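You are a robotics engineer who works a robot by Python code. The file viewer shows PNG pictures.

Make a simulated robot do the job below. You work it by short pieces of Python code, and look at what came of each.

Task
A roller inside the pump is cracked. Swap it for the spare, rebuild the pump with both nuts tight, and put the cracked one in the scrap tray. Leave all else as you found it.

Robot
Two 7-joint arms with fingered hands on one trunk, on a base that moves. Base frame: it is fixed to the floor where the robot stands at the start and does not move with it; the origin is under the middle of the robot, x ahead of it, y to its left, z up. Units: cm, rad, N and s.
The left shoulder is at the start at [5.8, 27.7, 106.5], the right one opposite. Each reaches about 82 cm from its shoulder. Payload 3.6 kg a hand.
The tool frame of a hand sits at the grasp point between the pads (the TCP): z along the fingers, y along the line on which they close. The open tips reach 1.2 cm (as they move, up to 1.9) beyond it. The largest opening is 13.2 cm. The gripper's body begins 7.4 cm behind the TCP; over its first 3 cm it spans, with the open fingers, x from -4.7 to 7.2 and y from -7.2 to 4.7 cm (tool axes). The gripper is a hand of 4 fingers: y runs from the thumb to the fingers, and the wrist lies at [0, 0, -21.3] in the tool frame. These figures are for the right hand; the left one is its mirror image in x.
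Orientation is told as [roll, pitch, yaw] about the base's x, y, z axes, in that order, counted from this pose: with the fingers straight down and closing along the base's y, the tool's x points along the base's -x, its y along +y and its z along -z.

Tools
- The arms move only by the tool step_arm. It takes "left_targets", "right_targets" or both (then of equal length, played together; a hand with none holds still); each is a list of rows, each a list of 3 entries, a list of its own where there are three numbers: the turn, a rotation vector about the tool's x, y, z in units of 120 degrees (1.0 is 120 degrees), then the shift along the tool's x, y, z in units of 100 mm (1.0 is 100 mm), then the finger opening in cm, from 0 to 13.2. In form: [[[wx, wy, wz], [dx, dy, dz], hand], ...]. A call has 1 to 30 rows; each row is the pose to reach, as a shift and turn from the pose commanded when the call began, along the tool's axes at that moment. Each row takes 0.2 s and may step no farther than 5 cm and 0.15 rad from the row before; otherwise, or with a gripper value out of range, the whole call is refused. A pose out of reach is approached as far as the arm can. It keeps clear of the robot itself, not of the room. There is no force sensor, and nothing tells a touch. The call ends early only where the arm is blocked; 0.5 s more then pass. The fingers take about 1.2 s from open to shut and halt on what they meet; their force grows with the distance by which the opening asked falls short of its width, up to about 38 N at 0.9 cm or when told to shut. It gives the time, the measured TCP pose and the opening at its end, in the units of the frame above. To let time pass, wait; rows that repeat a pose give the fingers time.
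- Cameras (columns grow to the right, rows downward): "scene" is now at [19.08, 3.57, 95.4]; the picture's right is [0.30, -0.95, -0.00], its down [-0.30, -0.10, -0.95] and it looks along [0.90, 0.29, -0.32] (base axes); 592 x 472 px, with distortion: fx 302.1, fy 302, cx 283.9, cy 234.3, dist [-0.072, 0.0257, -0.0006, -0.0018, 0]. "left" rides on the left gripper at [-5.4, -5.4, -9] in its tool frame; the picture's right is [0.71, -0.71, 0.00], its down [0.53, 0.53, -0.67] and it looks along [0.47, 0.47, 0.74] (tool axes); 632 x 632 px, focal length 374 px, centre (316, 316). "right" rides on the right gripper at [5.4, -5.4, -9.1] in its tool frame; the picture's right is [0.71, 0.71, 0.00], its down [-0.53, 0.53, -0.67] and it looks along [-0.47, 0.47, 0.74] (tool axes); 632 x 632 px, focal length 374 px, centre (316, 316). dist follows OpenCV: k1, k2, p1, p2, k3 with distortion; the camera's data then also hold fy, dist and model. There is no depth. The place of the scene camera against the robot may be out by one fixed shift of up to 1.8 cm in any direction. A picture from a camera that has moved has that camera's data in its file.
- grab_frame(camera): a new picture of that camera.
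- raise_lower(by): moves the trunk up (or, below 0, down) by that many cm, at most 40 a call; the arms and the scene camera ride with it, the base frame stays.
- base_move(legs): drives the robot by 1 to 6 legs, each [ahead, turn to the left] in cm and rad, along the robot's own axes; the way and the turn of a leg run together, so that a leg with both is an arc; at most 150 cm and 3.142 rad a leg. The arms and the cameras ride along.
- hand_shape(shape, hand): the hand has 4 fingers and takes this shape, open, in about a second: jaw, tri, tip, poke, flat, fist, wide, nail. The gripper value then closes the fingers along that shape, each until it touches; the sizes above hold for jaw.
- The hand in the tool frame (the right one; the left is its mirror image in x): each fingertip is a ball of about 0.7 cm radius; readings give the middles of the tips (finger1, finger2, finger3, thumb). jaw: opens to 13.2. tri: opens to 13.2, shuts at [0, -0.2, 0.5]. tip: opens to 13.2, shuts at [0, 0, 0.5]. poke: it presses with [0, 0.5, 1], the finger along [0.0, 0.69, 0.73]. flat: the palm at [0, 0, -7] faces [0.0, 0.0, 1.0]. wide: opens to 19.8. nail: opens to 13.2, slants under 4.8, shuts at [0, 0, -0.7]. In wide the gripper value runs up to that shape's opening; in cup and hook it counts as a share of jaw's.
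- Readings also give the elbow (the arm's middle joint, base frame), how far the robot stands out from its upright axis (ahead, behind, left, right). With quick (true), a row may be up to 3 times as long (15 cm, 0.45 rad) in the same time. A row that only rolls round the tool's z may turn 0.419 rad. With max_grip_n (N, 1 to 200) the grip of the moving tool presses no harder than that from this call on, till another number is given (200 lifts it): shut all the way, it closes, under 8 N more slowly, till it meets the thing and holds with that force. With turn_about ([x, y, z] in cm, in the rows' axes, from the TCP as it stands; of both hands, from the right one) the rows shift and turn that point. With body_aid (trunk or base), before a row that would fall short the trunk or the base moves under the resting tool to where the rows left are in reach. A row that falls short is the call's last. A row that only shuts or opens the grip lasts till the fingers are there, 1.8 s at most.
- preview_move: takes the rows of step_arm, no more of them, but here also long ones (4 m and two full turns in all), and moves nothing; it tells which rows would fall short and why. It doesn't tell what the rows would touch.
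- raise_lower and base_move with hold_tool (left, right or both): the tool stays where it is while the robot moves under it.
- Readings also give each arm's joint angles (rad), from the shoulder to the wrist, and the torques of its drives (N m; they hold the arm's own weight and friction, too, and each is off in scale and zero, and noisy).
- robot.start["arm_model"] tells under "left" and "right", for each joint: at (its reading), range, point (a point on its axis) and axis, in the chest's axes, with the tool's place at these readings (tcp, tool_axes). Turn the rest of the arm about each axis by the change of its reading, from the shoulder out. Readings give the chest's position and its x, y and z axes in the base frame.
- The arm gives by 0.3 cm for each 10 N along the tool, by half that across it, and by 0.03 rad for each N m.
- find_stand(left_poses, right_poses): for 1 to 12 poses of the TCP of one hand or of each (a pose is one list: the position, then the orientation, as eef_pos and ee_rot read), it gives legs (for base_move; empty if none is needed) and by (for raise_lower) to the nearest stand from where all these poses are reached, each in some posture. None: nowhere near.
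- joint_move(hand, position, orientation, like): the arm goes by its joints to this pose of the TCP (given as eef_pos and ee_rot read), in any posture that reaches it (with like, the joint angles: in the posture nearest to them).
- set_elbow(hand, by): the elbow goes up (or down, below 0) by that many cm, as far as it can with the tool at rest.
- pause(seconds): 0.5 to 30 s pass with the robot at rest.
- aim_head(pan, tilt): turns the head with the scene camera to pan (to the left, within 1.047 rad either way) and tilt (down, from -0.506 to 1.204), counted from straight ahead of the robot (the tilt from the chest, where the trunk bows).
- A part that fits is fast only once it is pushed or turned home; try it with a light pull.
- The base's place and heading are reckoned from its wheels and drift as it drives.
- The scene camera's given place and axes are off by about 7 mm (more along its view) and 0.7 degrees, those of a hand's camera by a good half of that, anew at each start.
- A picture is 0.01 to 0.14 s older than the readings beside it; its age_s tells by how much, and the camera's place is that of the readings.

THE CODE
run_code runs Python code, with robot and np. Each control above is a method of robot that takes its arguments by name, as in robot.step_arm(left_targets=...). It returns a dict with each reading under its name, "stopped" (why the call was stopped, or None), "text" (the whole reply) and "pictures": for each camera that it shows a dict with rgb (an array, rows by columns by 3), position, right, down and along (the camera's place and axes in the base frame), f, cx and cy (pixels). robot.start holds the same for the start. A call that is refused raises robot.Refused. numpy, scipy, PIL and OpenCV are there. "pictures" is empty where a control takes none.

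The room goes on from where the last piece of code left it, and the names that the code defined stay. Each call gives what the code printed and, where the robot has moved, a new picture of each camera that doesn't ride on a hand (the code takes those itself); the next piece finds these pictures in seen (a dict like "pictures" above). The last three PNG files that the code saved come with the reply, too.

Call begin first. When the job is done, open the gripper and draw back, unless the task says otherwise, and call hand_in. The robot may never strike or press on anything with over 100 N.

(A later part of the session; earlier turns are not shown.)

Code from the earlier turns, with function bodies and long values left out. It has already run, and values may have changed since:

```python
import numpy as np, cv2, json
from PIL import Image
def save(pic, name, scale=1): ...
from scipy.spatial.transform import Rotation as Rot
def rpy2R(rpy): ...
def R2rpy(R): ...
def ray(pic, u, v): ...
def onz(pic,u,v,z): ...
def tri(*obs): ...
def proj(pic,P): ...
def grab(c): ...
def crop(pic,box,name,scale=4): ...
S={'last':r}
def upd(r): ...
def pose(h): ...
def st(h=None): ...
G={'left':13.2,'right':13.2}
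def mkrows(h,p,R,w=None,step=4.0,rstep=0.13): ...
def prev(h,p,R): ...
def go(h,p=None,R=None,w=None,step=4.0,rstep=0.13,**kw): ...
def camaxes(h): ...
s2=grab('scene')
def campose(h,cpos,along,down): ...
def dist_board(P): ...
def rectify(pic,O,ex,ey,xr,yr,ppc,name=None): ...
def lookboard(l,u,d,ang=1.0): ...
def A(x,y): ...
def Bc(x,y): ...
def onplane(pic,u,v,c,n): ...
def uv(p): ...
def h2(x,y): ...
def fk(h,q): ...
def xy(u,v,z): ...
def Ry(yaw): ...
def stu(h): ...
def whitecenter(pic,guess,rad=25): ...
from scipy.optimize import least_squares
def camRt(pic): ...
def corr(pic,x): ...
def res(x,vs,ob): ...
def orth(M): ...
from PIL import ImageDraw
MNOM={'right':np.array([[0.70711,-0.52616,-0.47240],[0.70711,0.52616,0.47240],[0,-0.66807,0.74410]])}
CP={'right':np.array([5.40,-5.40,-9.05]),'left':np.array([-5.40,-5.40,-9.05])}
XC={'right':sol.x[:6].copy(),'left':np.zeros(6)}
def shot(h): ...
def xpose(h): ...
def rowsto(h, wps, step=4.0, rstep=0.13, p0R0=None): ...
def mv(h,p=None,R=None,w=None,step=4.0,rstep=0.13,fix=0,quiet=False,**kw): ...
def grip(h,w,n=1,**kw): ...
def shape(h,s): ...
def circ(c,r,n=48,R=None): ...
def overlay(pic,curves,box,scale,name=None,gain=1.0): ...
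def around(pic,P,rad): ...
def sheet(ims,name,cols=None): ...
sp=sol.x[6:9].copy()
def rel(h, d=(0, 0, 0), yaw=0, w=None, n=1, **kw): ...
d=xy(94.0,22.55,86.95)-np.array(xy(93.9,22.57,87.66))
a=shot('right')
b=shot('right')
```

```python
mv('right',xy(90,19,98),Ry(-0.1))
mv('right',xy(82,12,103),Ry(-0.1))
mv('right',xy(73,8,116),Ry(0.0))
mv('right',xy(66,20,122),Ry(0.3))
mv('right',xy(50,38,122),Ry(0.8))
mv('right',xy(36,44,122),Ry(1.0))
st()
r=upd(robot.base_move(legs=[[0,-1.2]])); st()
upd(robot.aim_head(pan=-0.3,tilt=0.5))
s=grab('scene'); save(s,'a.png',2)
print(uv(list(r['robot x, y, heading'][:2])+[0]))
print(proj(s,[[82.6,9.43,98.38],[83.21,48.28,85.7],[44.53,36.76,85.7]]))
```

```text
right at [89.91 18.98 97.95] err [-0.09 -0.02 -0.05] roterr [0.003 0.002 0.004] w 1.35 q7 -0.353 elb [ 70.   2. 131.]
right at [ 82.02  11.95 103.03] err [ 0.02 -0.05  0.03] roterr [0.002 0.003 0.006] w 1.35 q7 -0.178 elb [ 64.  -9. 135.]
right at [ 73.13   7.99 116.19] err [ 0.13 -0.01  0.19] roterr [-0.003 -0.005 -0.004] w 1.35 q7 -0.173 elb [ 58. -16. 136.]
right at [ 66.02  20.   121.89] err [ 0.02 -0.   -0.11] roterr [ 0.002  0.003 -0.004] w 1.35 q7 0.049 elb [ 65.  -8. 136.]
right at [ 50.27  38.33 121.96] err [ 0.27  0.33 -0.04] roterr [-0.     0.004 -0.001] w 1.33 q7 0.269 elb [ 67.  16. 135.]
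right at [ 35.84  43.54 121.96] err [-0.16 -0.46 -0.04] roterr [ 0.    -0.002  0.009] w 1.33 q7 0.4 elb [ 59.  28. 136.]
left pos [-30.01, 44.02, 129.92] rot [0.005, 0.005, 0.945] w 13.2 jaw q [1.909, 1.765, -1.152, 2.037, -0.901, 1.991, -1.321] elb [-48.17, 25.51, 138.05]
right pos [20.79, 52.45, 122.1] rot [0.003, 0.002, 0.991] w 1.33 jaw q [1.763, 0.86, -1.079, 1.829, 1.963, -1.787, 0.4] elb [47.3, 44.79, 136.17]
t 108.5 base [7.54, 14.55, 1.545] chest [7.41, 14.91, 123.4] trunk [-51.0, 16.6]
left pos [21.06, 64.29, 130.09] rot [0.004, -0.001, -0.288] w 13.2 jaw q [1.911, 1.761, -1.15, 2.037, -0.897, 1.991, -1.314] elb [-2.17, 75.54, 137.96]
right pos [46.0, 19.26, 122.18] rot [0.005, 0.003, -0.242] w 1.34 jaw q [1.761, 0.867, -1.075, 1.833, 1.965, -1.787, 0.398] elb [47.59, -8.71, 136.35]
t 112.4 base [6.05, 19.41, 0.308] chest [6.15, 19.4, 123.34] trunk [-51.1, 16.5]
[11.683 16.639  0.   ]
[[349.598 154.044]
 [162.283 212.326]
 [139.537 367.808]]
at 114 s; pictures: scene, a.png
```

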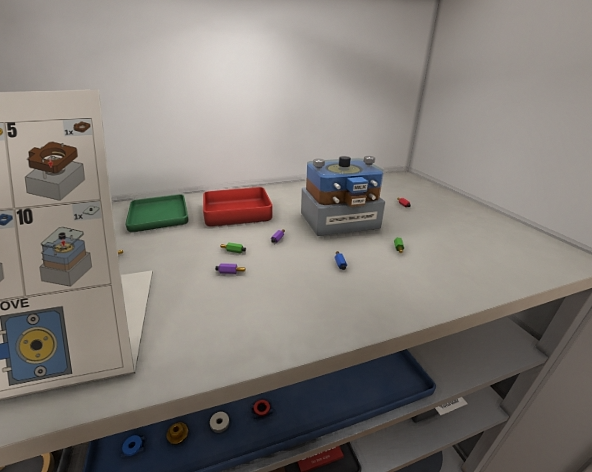

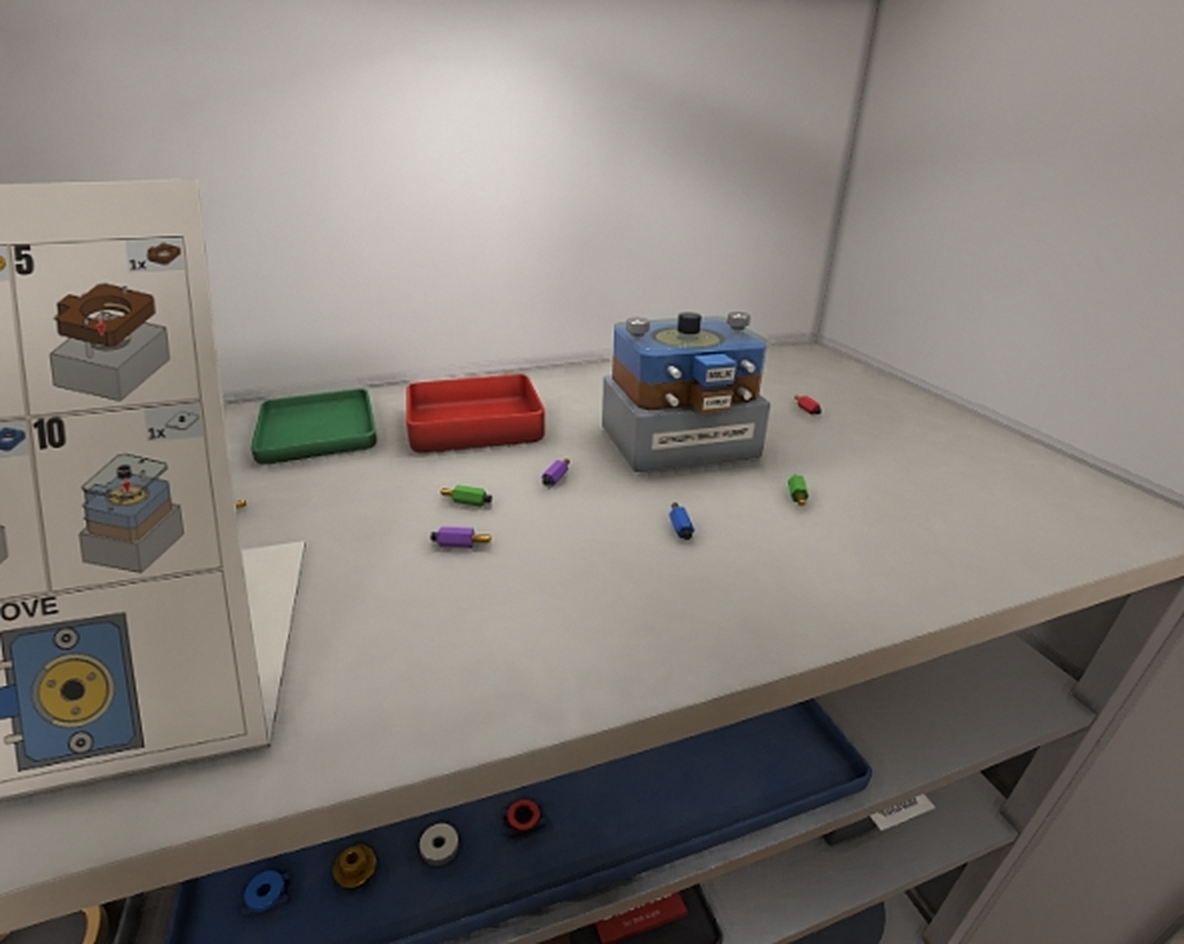

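```python
for n,a,z in [('e1',(0,871),85.3),('e2',(1180,555),85.3),('board',(270,746),85.3),('knob',(689,316),98.2),('corner',(818,341),85.3)]:
    p=onz(s,*h2(*a),z); print(n,uv(p))
r=upd(robot.aim_head(pan=0.0,tilt=1.2)); print(r['head pan, tilt'])
sd=grab('scene'); save(sd,'a.png',2); print(uv(sd['position']))
save(shot('left'),'b.png')
```

```text
e1 [50.159 32.525 85.3  ]
e2 [ 49.913 -42.886  85.3  ]
board [53.506 22.002 85.3  ]
knob [ 80.089 -14.279  98.2  ]
corner [106.114 -51.954  85.3  ]
[0.0, 1.199]
[ 25.645  16.629 105.85 ]
at 115 s; pictures: scene, a.png, b.png
```

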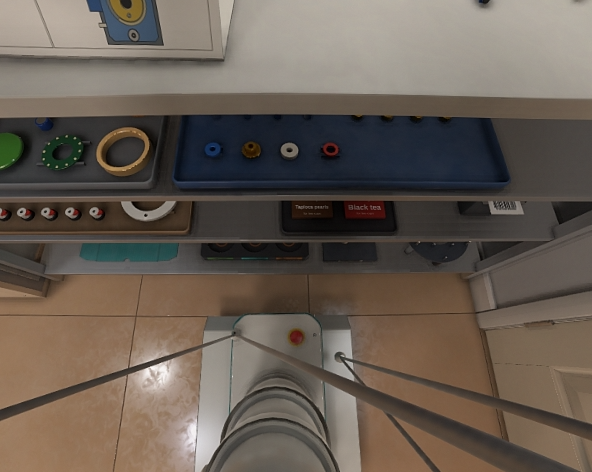

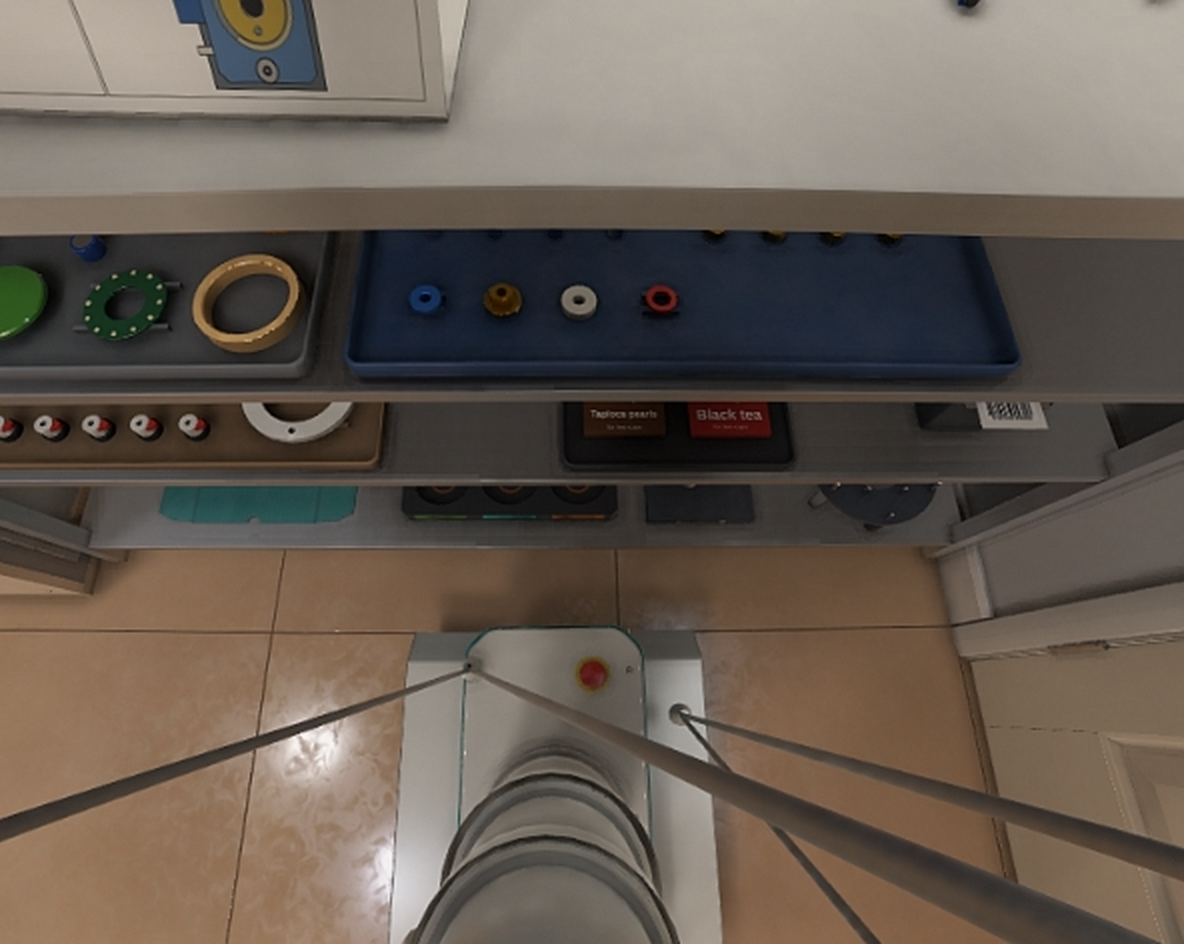

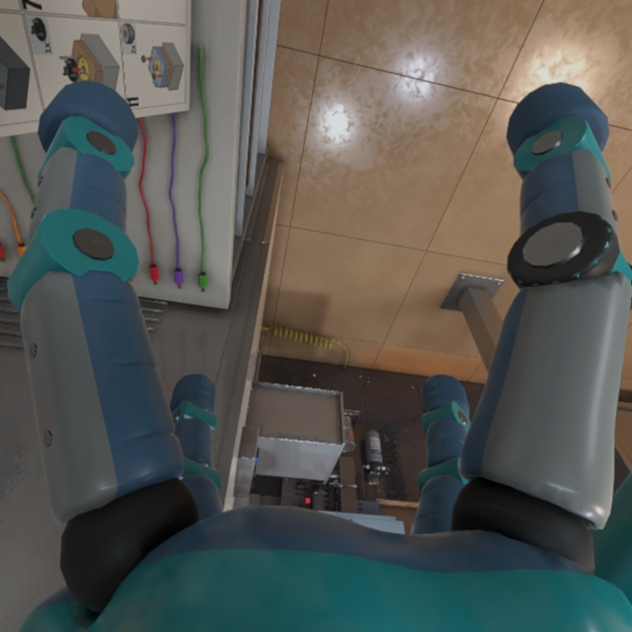

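```python
for z in (0,8,12,16,20,25):
    print(z,'shelf',uv(onz(sd,*h2(560,547),z)),'base',uv(onz(sd,*h2(560,627),z)),'track',uv(onz(sd,*h2(680,632),z)),'old',uv(onz(s2,300,318,z)))
print(uv(onz(sd,*h2(560,186),85.3)))
```

```text
0 shelf [51.929 18.171  0.   ] base [37.851 18.107  0.   ] track [36.904 -2.478  0.   ] old [54.263 -7.838  0.   ]
8 shelf [49.943 18.055  8.   ] base [36.929 17.996  8.   ] track [36.053 -1.034  8.   ] old [50.889 -7.357  8.   ]
12 shelf [48.949 17.996 12.   ] base [36.468 17.94  12.   ] track [35.627 -0.312 12.   ] old [49.202 -7.116 12.   ]
16 shelf [47.956 17.938 16.   ] base [36.006 17.884 16.   ] track [35.202  0.41  16.   ] old [47.515 -6.876 16.   ]
20 shelf [46.963 17.88  20.   ] base [35.545 17.828 20.   ] track [34.776  1.132 20.   ] old [45.827 -6.635 20.   ]
25 shelf [45.721 17.807 25.   ] base [34.968 17.758 25.   ] track [34.245  2.035 25.   ] old [43.718 -6.334 25.   ]
[47.47  16.995 85.3  ]
at 115 s; pictures: none, as the robot has not moved
```

```python
r=upd(robot.base_move(legs=[[9.3,0]])); st(); print(uv(list(r['robot x, y, heading'][:2])+[0]))
sd=grab('scene'); save(sd,'a.png',1)
print('shelf',uv(onz(sd,280,254,11)))
upd(robot.aim_head(pan=-0.55,tilt=0.55))
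s=grab('scene'); save(s,'b.png',2)
```

```text
left pos [29.78, 66.95, 129.92] rot [0.003, 0.002, -0.288] w 13.2 jaw q [1.909, 1.761, -1.15, 2.039, -0.897, 1.991, -1.314] elb [6.52, 78.26, 137.88]
right pos [54.73, 21.9, 122.04] rot [0.005, 0.005, -0.242] w 1.34 jaw q [1.759, 0.867, -1.075, 1.833, 1.963, -1.787, 0.396] elb [56.37, -6.15, 136.11]
t 117.1 base [14.87, 22.14, 0.312] chest [14.83, 22.08, 123.38] trunk [-51.1, 16.5]
[20.915 16.548  0.   ]
shelf [64.755 17.824 11.   ]
at 118 s; pictures: scene, a.png, b.png
```

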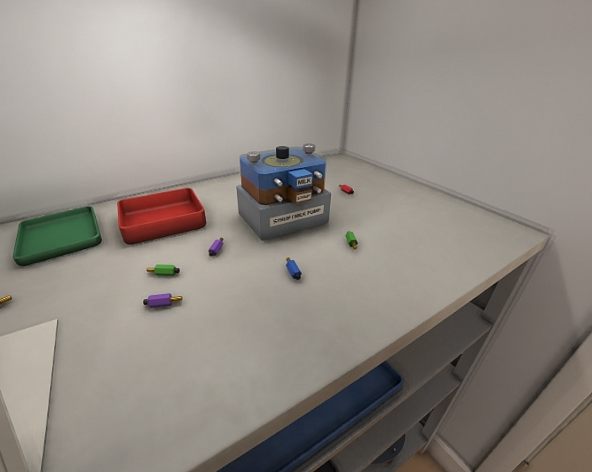

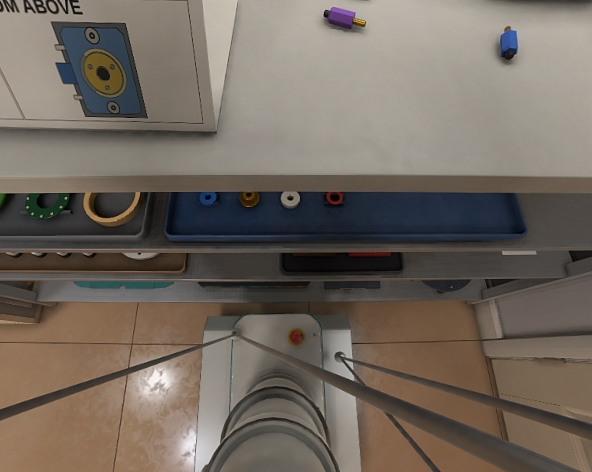

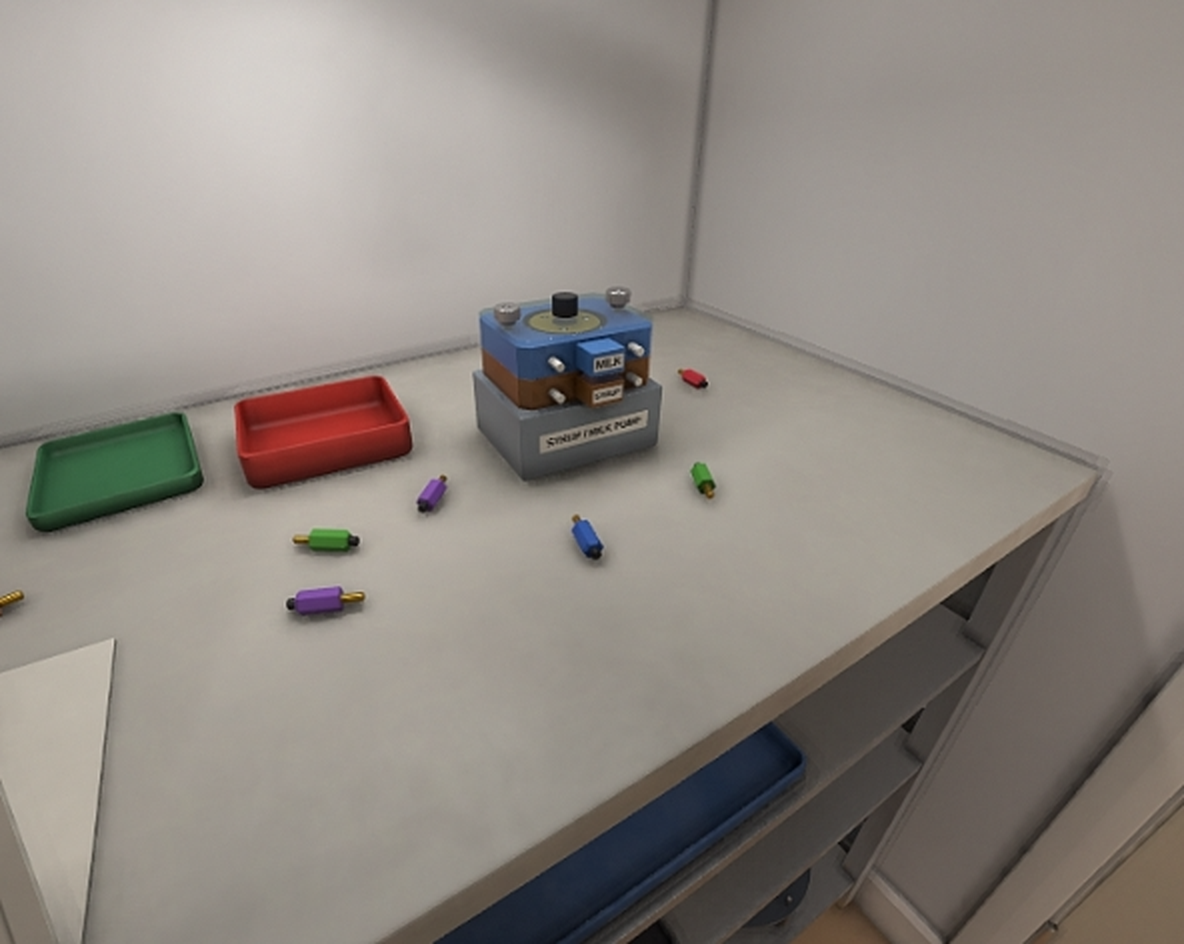

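```python
EU=xy(1,0,0); EV=xy(0,1,0)
def topmap(pic,z,ur,vr,ppc,name=None,grid=5):
    im=rectify(pic,[0,0,z],EV,EU,(vr[1],vr[0]),(ur[1],ur[0]),ppc); im=Image.fromarray(im); d=ImageDraw.Draw(im)
    if grid:
        for u in np.arange(np.ceil(ur[0]/grid)*grid,ur[1],grid):
            y=(ur[1]-u)*ppc; d.text((2,y),'%g'%u,fill='yellow')
            for v in np.arange(np.ceil(vr[0]/grid)*grid,vr[1],grid):
                x=(vr[1]-v)*ppc; d.line([x-3,y,x+3,y],fill='yellow'); d.line([x,y-3,x,y+3],fill='yellow')
        for v in np.arange(np.ceil(vr[0]/grid)*grid,vr[1],grid): d.text(((vr[1]-v)*ppc,2),'%g'%v,fill='yellow')
    if name: im.save(name)
    return im
topmap(s,85.6,(45,105),(-56,28),14,'a.png')
for P in ([80.1,-14.3,106],[80.1,-19.6,106],[80.1,-14.3,92],[60,8,87],[58,-36,88],[72,-36,88]):
    print(P,end=' '); prev('right',xy(*P),Ry(-0.4))
```

```text
[80.1, -14.3, 106] every row is in reach
right fingertips at the last pose, as now bent (base frame): [[79.5, 11.4, 105.6], [81.2, 12.1, 105.6], [81.9, 10.4, 105.5], [80.2, 9.7, 105.6]]
[80.1, -19.6, 106] every row is in reach
right fingertips at the last pose, as now bent (base frame): [[81.2, 6.4, 105.6], [82.9, 7.1, 105.6], [83.5, 5.4, 105.5], [81.9, 4.7, 105.6]]
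[80.1, -14.3, 92] every row is in reach
right fingertips at the last pose, as now bent (base frame): [[79.6, 11.4, 91.6], [81.3, 12.1, 91.6], [81.9, 10.4, 91.5], [80.3, 9.7, 91.6]]
[60, 8, 87] every row is in reach
right fingertips at the last pose, as now bent (base frame): [[53.6, 26.5, 86.5], [55.3, 27.2, 86.5], [55.9, 25.5, 86.4], [54.3, 24.8, 86.5]]
[58, -36, 88] every row is in reach
right fingertips at the last pose, as now bent (base frame): [[65.2, -16.0, 87.6], [66.9, -15.3, 87.6], [67.5, -17.0, 87.5], [65.9, -17.7, 87.6]]
[72, -36, 88] every row is in reach
right fingertips at the last pose, as now bent (base frame): [[78.5, -11.7, 87.6], [80.2, -11.0, 87.6], [80.8, -12.7, 87.5], [79.2, -13.4, 87.6]]
at 118 s; pictures: scene, a.png
```

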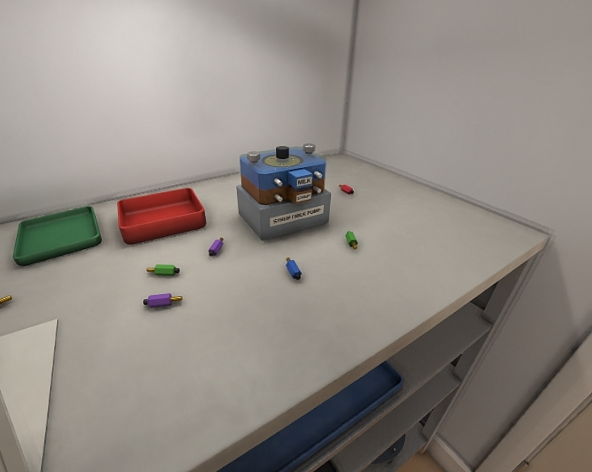

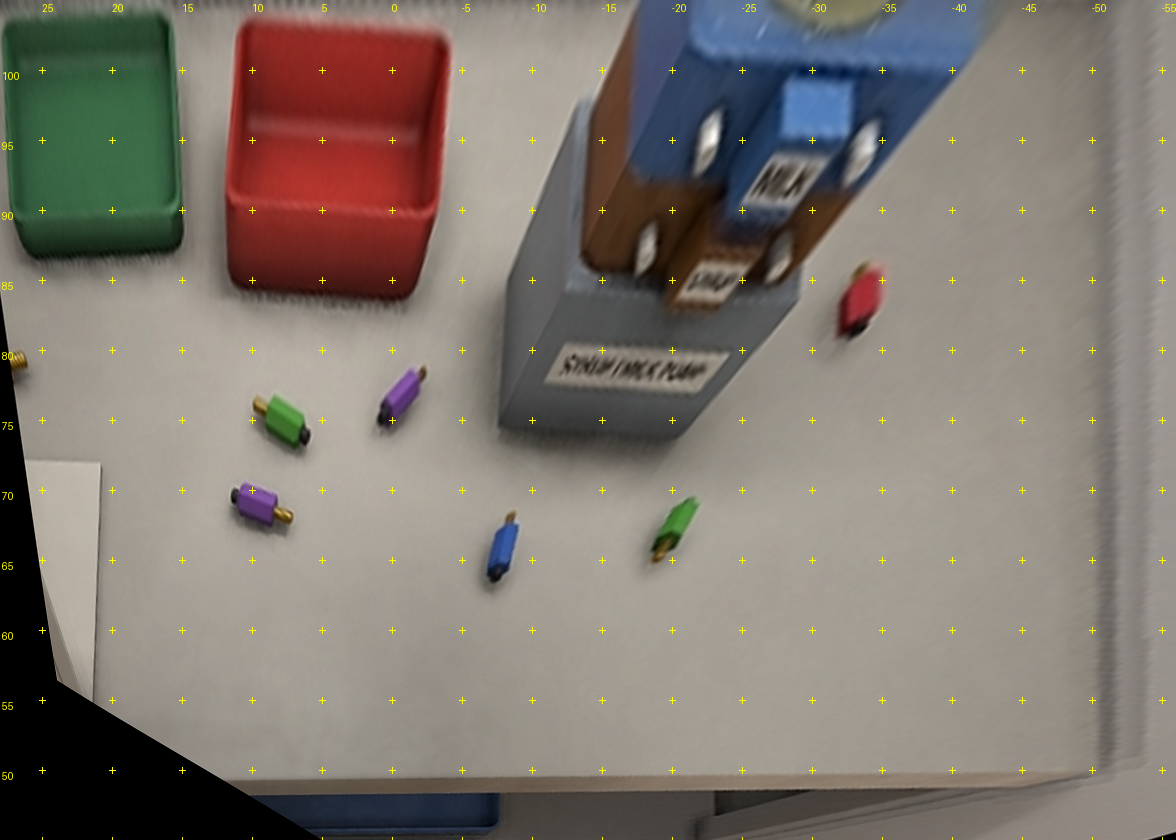

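```python
CMD={}
def meas(h):
    pic=shot(h); pm,Rm=pose(h); return (pm+pic['tp'])/2, orth(Rm+pic['tR']), pic
def resync(h):
    p,R,_=meas(h); CMD[h]=(p,R)
def run(h,wps,step=4.0,rstep=0.13,**kw):
    # wps: (p,R,w) in commanded coordinates
    pc,Rc=CMD[h]; seq=[]
    for p,R,w in wps:
        p=pc if p is None else np.array(p,float); R=Rc if R is None else R
        if w is not None: G[h]=w
        rv=Rot.from_matrix(Rc.T@R).as_rotvec()
        n=int(max(1,np.ceil(np.linalg.norm(p-pc)/step-1e-6),np.ceil(np.linalg.norm(rv)/rstep-1e-6)))
        for i in range(1,n+1): seq.append((pc+(p-pc)*i/n, Rc@Rot.from_rotvec(rv*i/n).as_matrix(), G[h]))
        pc,Rc=p,R
    while seq:
        ch,seq=seq[:30],seq[30:]; p0,Ra=CMD[h]
        rows=[[list(Rot.from_matrix(Ra.T@R).as_rotvec()/np.radians(120)),list(Ra.T@(p-p0)/10),w] for p,R,w in ch]
        r=upd(robot.step_arm(**{h+'_targets':rows},**kw))
        sh=[l for l in r['text'].split('\n') if 'short' in l or 'commanded' in l]
        if r.get('stopped') or sh:
            print('!!',h,sh); resync(h); r['bad']=True; return r
        CMD[h]=(ch[-1][0],ch[-1][1])
    return r
def rep(h,tag=''):
    p,R,pic=meas(h); r=S['last']; pc,Rc=CMD[h]
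    print(tag,h,'cmd',np.round(uv(pc),2),'err',np.round(uv(p-pc),2),'rerr',np.round(uv(Rot.from_matrix(R@Rc.T).as_rotvec()),3),'w',r[h+'_width'],'q7',r[h+'_joint angles'][6],'elb',np.round(uv(r[h+'_elbow'])),'tq',r[h+'_joint torques'])
    return pic
def to(h,P=None,yaw=None,w=None,R=None,q=False,**kw):
    r=run(h,[(None if P is None else xy(*P), R if yaw is None else Ry(yaw), w)],**kw)
    return r if q else rep(h)
def dz(h,d,step=1.0,q=False,**kw):
    r=run(h,[(CMD[h][0]+[0,0,d],None,None)],step=step,**kw); return r if q else rep(h)
def jac(h,q):
    p,R,pts,ax=fk(h,q); return np.array([np.r_[np.cross(ax[i],(p-pts[i])/100),ax[i]] for i in range(7)]).T
def wrench(h,tq0,r=None):
    # outside force on the tool (counter frame) from the change of the drives' torques
    r=r or S['last']; J=jac(h,np.array(r[h+'_joint angles'])); dt=-(np.array(r[h+'_joint torques'])-np.array(tq0))
    Wt=np.diag(1/np.array([.4,.4,.3,.25,.07,.07,.04])); C=np.array(r['chest axes']).T
    A_=np.vstack([Wt@J.T,np.c_[np.zeros((3,3)),np.eye(3)/0.08]]); f=np.linalg.lstsq(A_,np.r_[Wt@dt,0,0,0],rcond=None)[0]
    return uv(C@f[:3])
def tq(h): return np.array(S['last'][h+'_joint torques'])
resync('right'); resync('left')
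to('right',[62,2,108],-0.3); to('right',[64.5,1,92],-0.3); to('right',[64.5,1,87.8],-0.3,step=1)
dz('right',-0.2); t0=tq('right')
for i in range(8):
    a=dz('right',-0.15); f=wrench('right',t0); print('   F',f)
    if f[2]>2.5: break
overlay(a,[[a['tp']]],(206,170,426,390),3,'a.png');
```

```text
right cmd [ 62.   2. 108.] err [ 0.22 -0.06 -0.09] rerr [-0.001 -0.002 -0.   ] w 1.33 q7 0.377 elb [ 53. -25. 128.] tq [13.55, 4.68, 5.86, -0.94, 0.1, -0.08, -0.03]
 right cmd [64.5  1.  92. ] err [ 0.32 -0.01  0.03] rerr [-0.002 -0.004 -0.001] w 1.33 q7 0.276 elb [ 53. -25. 120.] tq [13.95, 4.03, 5.79, 0.33, 0.02, -0.13, 0.06]
 right cmd [64.5  1.  87.8] err [ 0.17 -0.18  0.12] rerr [-0.001 -0.004 -0.001] w 1.3 q7 0.264 elb [ 52. -24. 117.] tq [12.98, 4.44, 5.37, 0.72, 0.02, -0.09, -0.01]
 right cmd [64.5  1.  87.6] err [0.12 0.02 0.05] rerr [-0.001 -0.003 -0.001] w 1.3 q7 0.264 elb [ 53. -24. 118.] tq [13.12, 4.66, 5.55, 0.83, 0.02, 0.0, 0.01]
 right cmd [64.5   1.   87.45] err [0.09 0.06 0.01] rerr [-0.001 -0.003 -0.001] w 1.31 q7 0.265 elb [ 52. -24. 117.] tq [13.29, 4.58, 5.39, 1.04, 0.0, -0.02, 0.01]
   F [ 0.154 -0.007 -0.104]
 right cmd [64.5  1.  87.3] err [ 0.13 -0.06  0.05] rerr [-0.001 -0.003 -0.001] w 1.31 q7 0.262 elb [ 53. -24. 117.] tq [13.12, 4.01, 5.22, 0.83, 0.03, -0.02, 0.02]
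   F [ 0.142 -0.241  0.649]
 right cmd [64.5   1.   87.15] err [ 0.14  0.02 -0.07] rerr [-0.001 -0.004 -0.   ] w 1.31 q7 0.262 elb [ 53. -24. 117.] tq [12.7, 4.58, 5.69, 0.51, 0.08, 0.09, -0.04]
   F [-0.232 -0.27   0.712]
 right cmd [64.5  1.  87. ] err [ 0.04 -0.02  0.03] rerr [-0.002 -0.004  0.   ] w 1.31 q7 0.262 elb [ 53. -24. 117.] tq [12.67, 3.86, 5.31, 0.51, -0.01, 0.09, -0.04]
   F [-0.419 -0.566  1.744]
 right cmd [64.5   1.   86.85] err [ 0.22 -0.07  0.05] rerr [-0.001 -0.003  0.   ] w 1.31 q7 0.258 elb [ 53. -24. 117.] tq [13.13, 4.26, 5.53, 0.79, -0.02, -0.04, -0.01]
   F [-0.041 -0.028  0.129]
 right cmd [64.5  1.  86.7] err [ 0.04 -0.09  0.05] rerr [-0.001 -0.004  0.   ] w 1.31 q7 0.26 elb [ 52. -24. 117.] tq [13.09, 4.97, 5.45, 0.98, 0.0, -0.01, 0.04]
   F [ 0.063  0.149 -0.018]
 right cmd [64.5   1.   86.55] err [ 0.12  0.03 -0.08] rerr [-0.002 -0.004 -0.   ] w 1.31 q7 0.257 elb [ 53. -24. 117.] tq [13.34, 4.27, 5.36, 0.88, 0.02, -0.02, 0.03]
   F [ 0.11  -0.135  0.061]
 right cmd [64.5  1.  86.4] err [ 0.06 -0.06  0.05] rerr [-0.001 -0.003 -0.001] w 1.31 q7 0.258 elb [ 52. -24. 117.] tq [12.59, 4.02, 4.76, 0.84, 0.03, 0.02, 0.01]
   F [ 0.134 -0.346  2.102]
at 131 s; pictures: scene, a.png
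```

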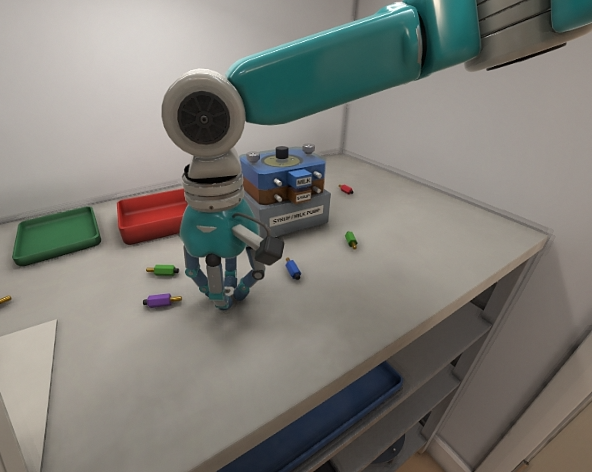

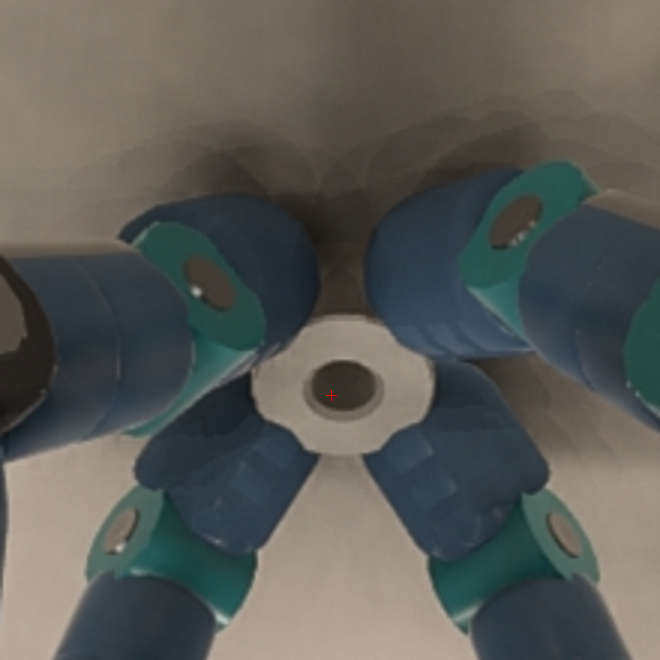

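```python
def opento(h,w,n=4,**kw):
    r=run(h,[(None,None,w)]*n,**kw); print('width',r[h+'_width'],'tips',r[h+'_fingertips']); return r
run('right',[(None,None,2.2),(None,None,2.2),(None,None,3.0),(None,None,3.5),(None,None,3.5)])
dz('right',4)
opento('right',9)
SP=xy(64.6,1.0,86.55)
cal=[]
def calshot(h):
    upd(robot.pause(seconds=0.5)); p,R,pic=meas(h); raw=pic['raw']; raw['cmd']=CMD[h]; raw['pm']=pose(h); return raw
for z,yaw in [(89,-0.3),(89,0.9),(89,2.0),(89,-1.5),(89,-2.6),(95,-2.6),(95,-1.2),(95,0.2),(95,1.6)]:
    to('right',[64.6,1,z],yaw,q=True,rstep=0.3); cal.append(calshot('right'))
rep('right')
ims=[]
for v_ in cal: ims.append(overlay(corr(v_,XC['right']),[circ(SP,0.95)],around(v_,SP,50),3))
sheet(ims,'a.png',3)
```

```text
right cmd [64.5  1.  90.4] err [ 0.2  -0.03 -0.06] rerr [-0.002 -0.003  0.   ] w 3.48 q7 0.272 elb [ 53. -24. 119.] tq [13.31, 4.11, 5.64, 0.14, 0.12, -0.11, -0.07]
width 8.96 tips [[5.15, -0.03, 0.45], [-0.04, 5.1, 0.51], [-5.14, -0.02, 0.57], [0.05, -5.22, 0.54]]
!! right ['right hand out of reach, approached as far as the arm can: row 4 (row 4: joint 7 at its end (1 is at the shoulder); short by 0.0 cm and 0.105 rad)']
!! right ['right hand out of reach, approached as far as the arm can: row 1 (row 1: joint 7 at its end (1 is at the shoulder); short by 0.0 cm and 0.209 rad)']
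Traceback (most recent call last):
  File "code36", line 12, in <module>
    to('right',[64.6,1,z],yaw,q=True,rstep=0.3); cal.append(calshot('right'))
    ~~^^^^^^^^^^^^^^^^^^^^^^^^^^^^^^^^^^^^^^^^^
  File "code35", line 31, in to
    r=run(h,[(None if P is None else xy(*P), R if yaw is None else Ry(yaw), w)],**kw)
  File "code35", line 20, in run
    r=upd(robot.step_arm(**{h+'_targets':rows},**kw))
          ~~~~~~~~~~~~~~^^^^^^^^^^^^^^^^^^^^^^^^^^^^
Refused: row 1 steps farther than a row can; nothing moved
at 144 s; pictures: scene
```

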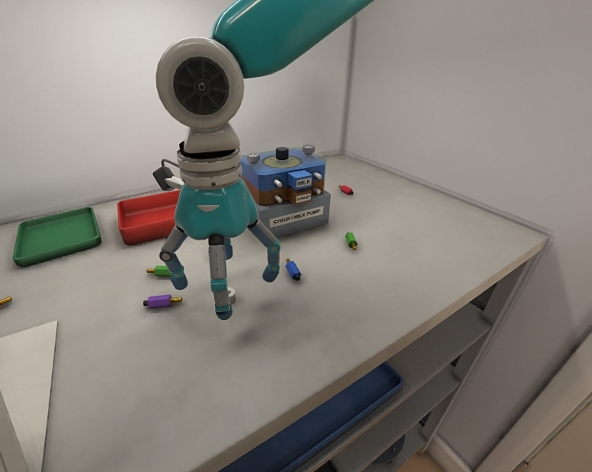

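```python
def curyaw(h):
    y=R2rpy(CMD[h][1])[2]; q7=S['last'][h+'_joint angles'][6]; ref=-q7 if h=='right' else q7
    return y+2*np.pi*np.round((ref-y)/(2*np.pi))
def to(h,P=None,yaw=None,w=None,R=None,q=False,**kw):
    p0=CMD[h][0]; p=p0 if P is None else xy(*P)
    if yaw is None: wps=[(p,R,w)]
    else:
        y0=curyaw(h); n=int(max(1,np.ceil(abs(yaw-y0)/2.0)))
        wps=[(p0+(p-p0)*i/n,Ry(y0+(yaw-y0)*i/n),w) for i in range(1,n+1)]
    r=run(h,wps,**kw)
    return r if q else rep(h)
print(curyaw('right'),len(cal)); cal=cal[:3]
to('right',[64.6,1,90],2.0)
for z,yaw in [(89,0.3),(89,-1.5),(89,-2.6),(95,-2.6),(95,-1.2),(95,0.2),(95,1.6)]:
    to('right',[64.6,1,z],yaw,q=True); cal.append(calshot('right'))
to('right',[64.6,1,93],0.0)
def tilted(yaw,au,av): return Rot.from_rotvec(xy(au,av,0)).as_matrix()@Ry(yaw)
for yaw,au,av in [(0,0.4,0),(0,0,-0.45),(0,-0.35,0),(1.5,-0.3,-0.2),(1.5,0.4,-0.1),(-1.5,0.4,-0.1),(-1.5,0,-0.45),(-1.5,-0.35,0)]:
    R=tilted(yaw,au,av); p=SP-R[:,2]*6.5
    if abs(yaw-curyaw('right'))>2: to('right',[64.6,1,93],0.0,q=True)
    run('right',[(p,R,None)]); cal.append(calshot('right'))
to('right',[64.6,1,95],-0.3)
ims=[]
for v_ in cal: ims.append(overlay(corr(v_,XC['right']),[circ(SP,0.95)],around(v_,SP,50),2.4))
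sheet(ims,'a.png',6)
```

```text
3.023950983265375 5
 right cmd [64.6  1.  90. ] err [-0.02 -0.05  0.15] rerr [ 0.001 -0.002  0.001] w 8.97 q7 -1.997 elb [ 54. -22. 127.] tq [13.48, 3.98, 5.35, -0.73, 0.06, -0.08, -0.03]
 right cmd [64.6  1.  93. ] err [-0.04 -0.12  0.07] rerr [0.002 0.003 0.   ] w 8.97 q7 -0.007 elb [ 54. -22. 129.] tq [14.08, 4.84, 5.37, -0.52, 0.11, -0.14, -0.07]
 right cmd [64.6  1.  95. ] err [ 0.06 -0.18  0.12] rerr [-0.002 -0.    -0.003] w 8.97 q7 0.3 elb [ 54. -24. 126.] tq [13.49, 4.52, 5.63, -0.59, 0.13, -0.03, -0.06]
at 195 s; pictures: scene, a.png
```

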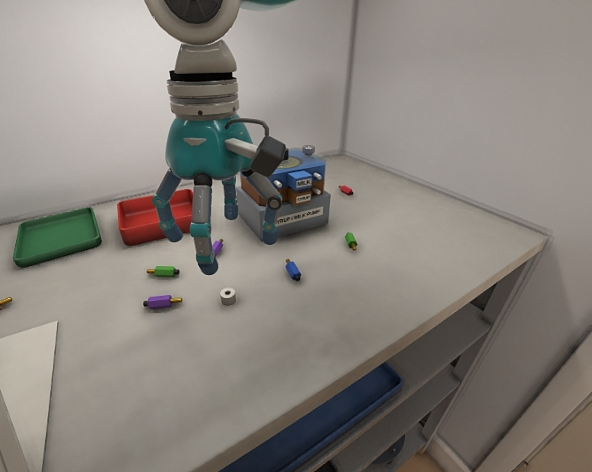

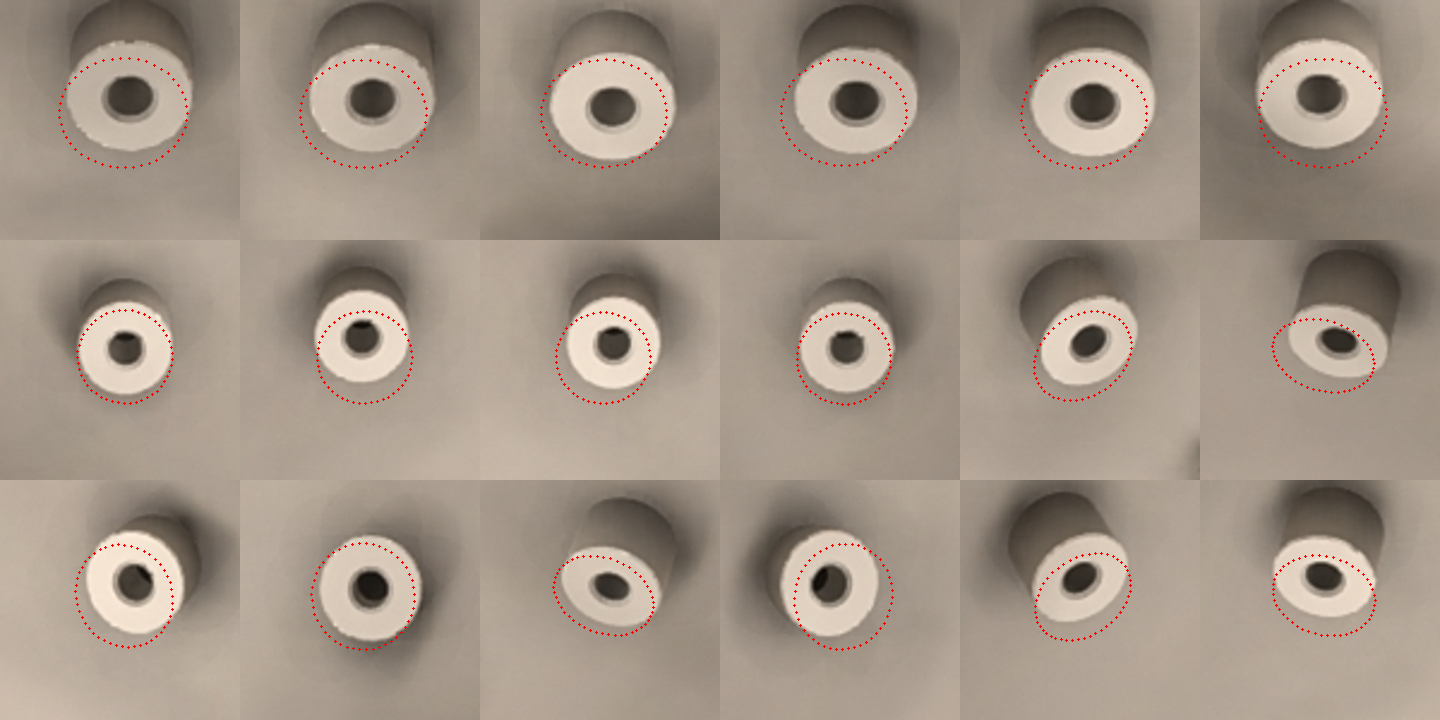

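```python
from scipy.ndimage import map_coordinates, gaussian_filter
def edges(pic,uvp,nrm,rng=4,sign=0,chan=None):
    if '_g' not in pic: pic['_g']=np.stack([gaussian_filter(pic['rgb'][...,k].astype(float),0.7) for k in range(3)])
    t=np.arange(-rng-1,rng+1.01,0.25); X=uvp[:,0,None]+nrm[:,0,None]*t; Y=uvp[:,1,None]+nrm[:,1,None]*t
    I=np.stack([map_coordinates(pic['_g'][k],[Y,X],order=1,mode='nearest') for k in range(3)])
    D=(I[...,8:]-I[...,:-8])/2; tt=t[4:-4]
    if chan is not None: g=np.tensordot(np.array(chan,float),D,1); g=np.abs(g) if sign==0 else sign*g
    else: g=np.linalg.norm(D,axis=0)/1.73 if sign==0 else sign*D.mean(0)
    k=g.argmax(1); ok=(k>0)&(k<len(tt)-1); st_=g[np.arange(len(k)),k]
    off=[]
    for i in range(len(k)):
        w=np.clip(g[i]-0.6*st_[i],0,None)*(np.abs(tt-tt[k[i]])<=1.5); off.append((w@tt)/(w.sum()+1e-9))
    return np.array(off),st_*ok
def curve_pts(pic,C):
    q=proj(pic,C); mid=(q[1:]+q[:-1])/2; tg=q[1:]-q[:-1]; tg/=np.linalg.norm(tg,axis=1)[:,None]+1e-9
    return mid,np.stack([tg[:,1],-tg[:,0]],1)
def fitcurves(items,x0,rngs=(6,3,2),minst=2.0,prior=None,ret=False):
    # items: list of (pic, fn(x)->polyline, sign, chan); sign>0: brighter on the polyline's normal side
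    x=np.array(x0,float)
    for rng in rngs:
        data=[]
        for pic,fn,sign,chan in items:
            m,n=curve_pts(pic,fn(x)); off,s_=edges(pic,m,n,rng,sign,chan); ok=s_>minst
            data.append((m+n*off[:,None],n,ok))
        def rs(x):
            o=[]
            for (pic,fn,_,_),(e,n,ok) in zip(items,data):
                m,_n=curve_pts(pic,fn(x)); o.append(((m-e)*n).sum(1)[ok])
            if prior is not None: o.append((x-np.array(x0))/np.array(prior))
            return np.concatenate(o)
        so=least_squares(rs,x,loss='cauchy',f_scale=0.6); x=so.x
    r_=rs(x)
    return x,float(np.median(np.abs(r_))),len(r_)
cobs=[];ims=[]
for v_ in cal:
    pic=corr(v_,XC['right']); Rc=camRt(pic)[0]
    sub=pic['rgb'].astype(float).mean(2); u0,v0=(proj(pic,SP)[0]+[2,-6]).astype(int); w_=gaussian_filter(sub[v0-12:v0+12,u0-12:u0+12],3); iy,ix=np.unravel_index(w_.argmin(),w_.shape)
    d0=(np.array([u0-12+ix,v0-12+iy])-proj(pic,SP)[0])*np.linalg.norm(SP-pic['position'])/374
    cen=lambda x,Rc=Rc: SP+Rc[:,0]*x[0]+Rc[:,1]*x[1]
    x,e,n=fitcurves([(pic,lambda x:circ(cen(x),x[2]),0,None)],[d0[0],d0[1],0.95],rngs=(4,2,2))
    cobs.append(proj(pic,cen(x))[0]); print(x,round(e,2),n); ims.append(overlay(pic,[circ(cen(x),x[2])],around(pic,SP,50),2.4))
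sheet(ims,'a.png',6)
def fkpose(h,q,r=None):
    p,R,_,_=fk(h,q); return p,R
def withpose(raw,p,R):
    h=raw['h']; q=dict(raw); Rc=R@MNOM[h]; q['right'],q['down'],q['along']=Rc[:,0],Rc[:,1],Rc[:,2]; q['position']=p+R@CP[h]; return q
for wts in [(1,0,0),(0,1,0),(0,0,1),(.5,.5,0),(.33,.33,.34),(.5,0,.5)]:
    vs=[withpose(v_,wts[0]*v_['tp']+wts[1]*v_['pm'][0]+wts[2]*v_['cmd'][0],orth(wts[0]*v_['tR']+wts[1]*v_['pm'][1]+wts[2]*v_['cmd'][1])) for v_ in cal]
    so=least_squares(res,np.r_[np.zeros(6),SP],args=(vs,cobs)); print(wts,so.x[:6],uv(so.x[6:]),'rms',np.sqrt(np.mean(so.fun[:-6]**2)))
```

```text
[ 0.094 -0.263  0.936] 0.15 48
[ 0.129 -0.236  0.936] 0.11 48
[ 0.134 -0.109  0.941] 0.09 48
[ 0.189 -0.186  0.931] 0.11 48
[ 0.135 -0.184  0.935] 0.11 48
[-0.048 -0.29   0.935] 0.12 48
[ 0.01  -0.183  0.939] 0.06 48
[-0.054 -0.422  0.933] 0.08 48
[ 0.211 -0.309  0.937] 0.06 48
[ 0.056 -0.246  0.942] 0.09 48
[ 0.114 -0.28   0.937] 0.08 48
[ 0.274 -0.272  0.927] 0.1 48
[ 0.202 -0.258  0.94 ] 0.11 48
[ 0.136 -0.151  0.933] 0.1 48
[ 0.138 -0.176  0.942] 0.07 48
[-0.259 -0.246  0.936] 0.13 48
[-0.052 -0.355  0.938] 0.07 48
[-0.001 -0.352  0.934] 0.16 48
(1, 0, 0) [-0.125  0.064 -0.127 -0.011  0.002  0.002] [64.514  1.045 86.35 ] rms 1.4741673681679195
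(0, 1, 0) [-0.108  0.066 -0.331 -0.01   0.001  0.003] [64.59   1.019 86.361] rms 1.3458182011176547
(0, 0, 1) [-0.081  0.151  0.131 -0.003 -0.     0.001] [64.6    1.104 86.299] rms 1.4491666282490951
(0.5, 0.5, 0) [-0.117  0.103 -0.015 -0.005  0.001  0.002] [64.552  1.031 86.361] rms 0.8726498211845602
(0.33, 0.33, 0.34) [-0.102  0.141  0.148 -0.002  0.001  0.002] [64.568  1.055 86.342] rms 0.7984696923545739
(0.5, 0, 0.5) [-0.101  0.137  0.162 -0.003  0.001  0.001] [64.557  1.074 86.328] rms 1.1102325283233692
at 195 s; pictures: a.png
```

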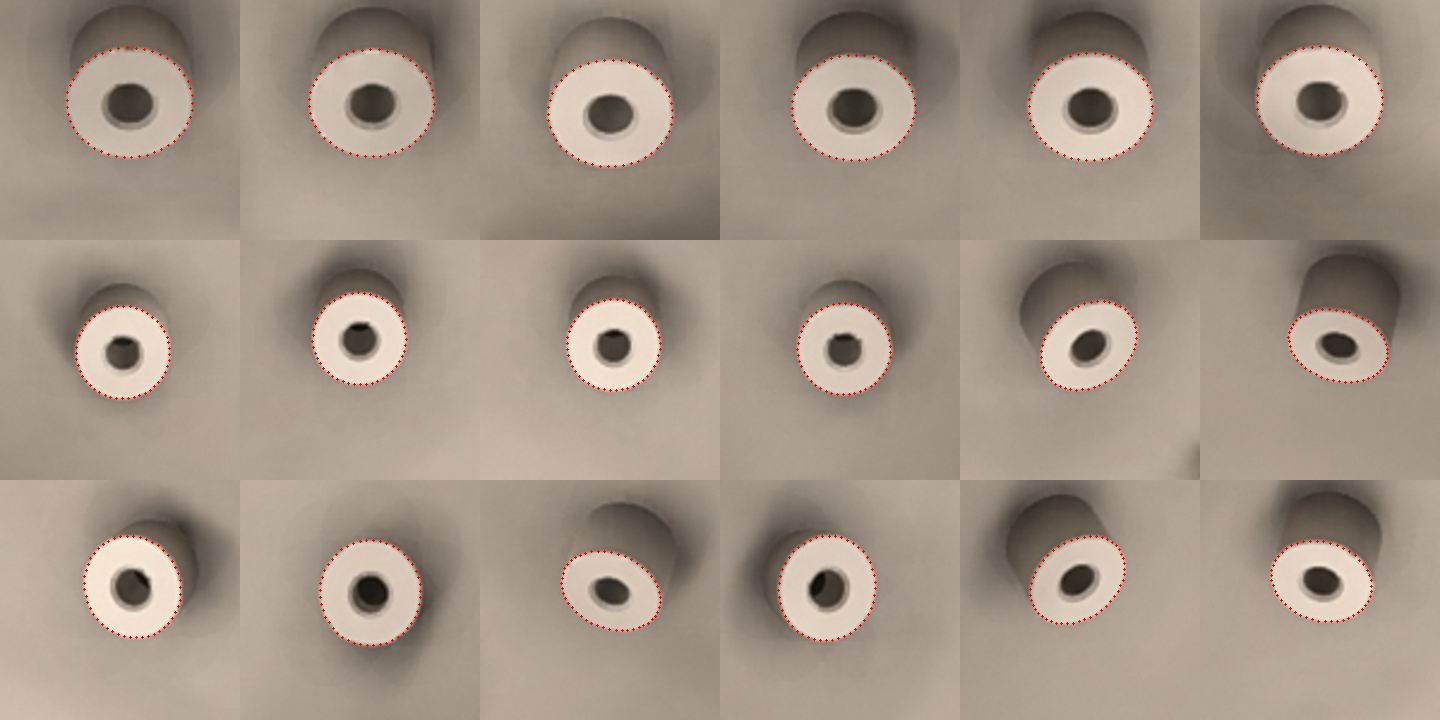

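```python
def fuse(raw,wc=0.34):
    a=(1-wc)/2
    p=a*raw['tp']+a*raw['pm'][0]+wc*raw['cmd'][0]; R=orth(a*raw['tR']+a*raw['pm'][1]+wc*raw['cmd'][1])
    q=withpose(raw,p,R); q['fp']=p; q['fR']=R; q.pop('_g',None); return q
vs=[fuse(v_) for v_ in cal]
so=least_squares(res,np.r_[np.zeros(6),SP],args=(vs,cobs)); XC['right']=so.x[:6].copy(); SP=so.x[6:].copy(); print(XC['right'],uv(SP))
def look(h,wc=0.34,wait=True):
    if wait: upd(robot.pause(seconds=0.5))
    pic=shot(h); raw=pic['raw']; raw['cmd']=CMD[h]; raw['pm']=pose(h)
    f=fuse(raw,wc); q=corr(f,XC[h]); q['fused']=f; return q
to('right',[66,-8,106],-0.4,w=13.2)
pv=[]
for u,v,z,yaw in [(76,-14.3,106,-0.47),(79,-14.3,104,0.6),(79,-14.3,104,1.6),(79,-14.3,104,-1.5),(79,-14.3,104,-2.6)]:
    to('right',[u,v,z],yaw); pv.append(look('right'))
save(pv[0],'a.png',2); save(pv[2],'b.png',2); save(pv[4],'c.png',2)
```

```text
[-0.102  0.141  0.148 -0.002  0.001  0.002] [64.568  1.055 86.342]
 right cmd [ 66.  -8. 106.] err [-0.17 -0.19  0.03] rerr [ 0.004 -0.002  0.   ] w 13.17 q7 0.147 elb [ 49. -31. 133.] tq [12.9, 3.92, 5.17, -1.33, 0.04, -0.13, 0.03]
 right cmd [ 76.  -14.3 106. ] err [-0.28 -0.2   0.15] rerr [ 0.003 -0.    -0.002] w 13.17 q7 -0.187 elb [ 51. -28. 131.] tq [14.2, 5.31, 4.82, -1.66, -0.08, 0.06, 0.07]
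 right cmd [ 79.  -14.3 104. ] err [-0.12 -0.28  0.01] rerr [ 0.002  0.003 -0.   ] w 13.17 q7 -1.358 elb [ 53. -26. 128.] tq [15.74, 5.16, 4.81, -1.08, -0.04, -0.05, 0.05]
 right cmd [ 79.  -14.3 104. ] err [-0.09 -0.14  0.08] rerr [-0.002  0.004 -0.002] w 13.17 q7 -2.351 elb [ 52. -26. 128.] tq [15.21, 6.14, 4.91, -0.4, -0.06, 0.0, -0.01]
 right cmd [ 79.  -14.3 104. ] err [-0.06 -0.14 -0.07] rerr [ 0.002  0.001 -0.007] w 13.17 q7 0.737 elb [ 53. -25. 130.] tq [15.01, 5.66, 4.97, -1.22, -0.04, 0.03, -0.02]
 right cmd [ 79.  -14.3 104. ] err [-0.12 -0.05  0.01] rerr [-0.001  0.002 -0.003] w 13.17 q7 1.822 elb [ 52. -25. 130.] tq [15.96, 5.35, 4.7, -1.3, 0.07, -0.04, 0.0]
at 211 s; pictures: scene, a.png, b.png, c.png
```

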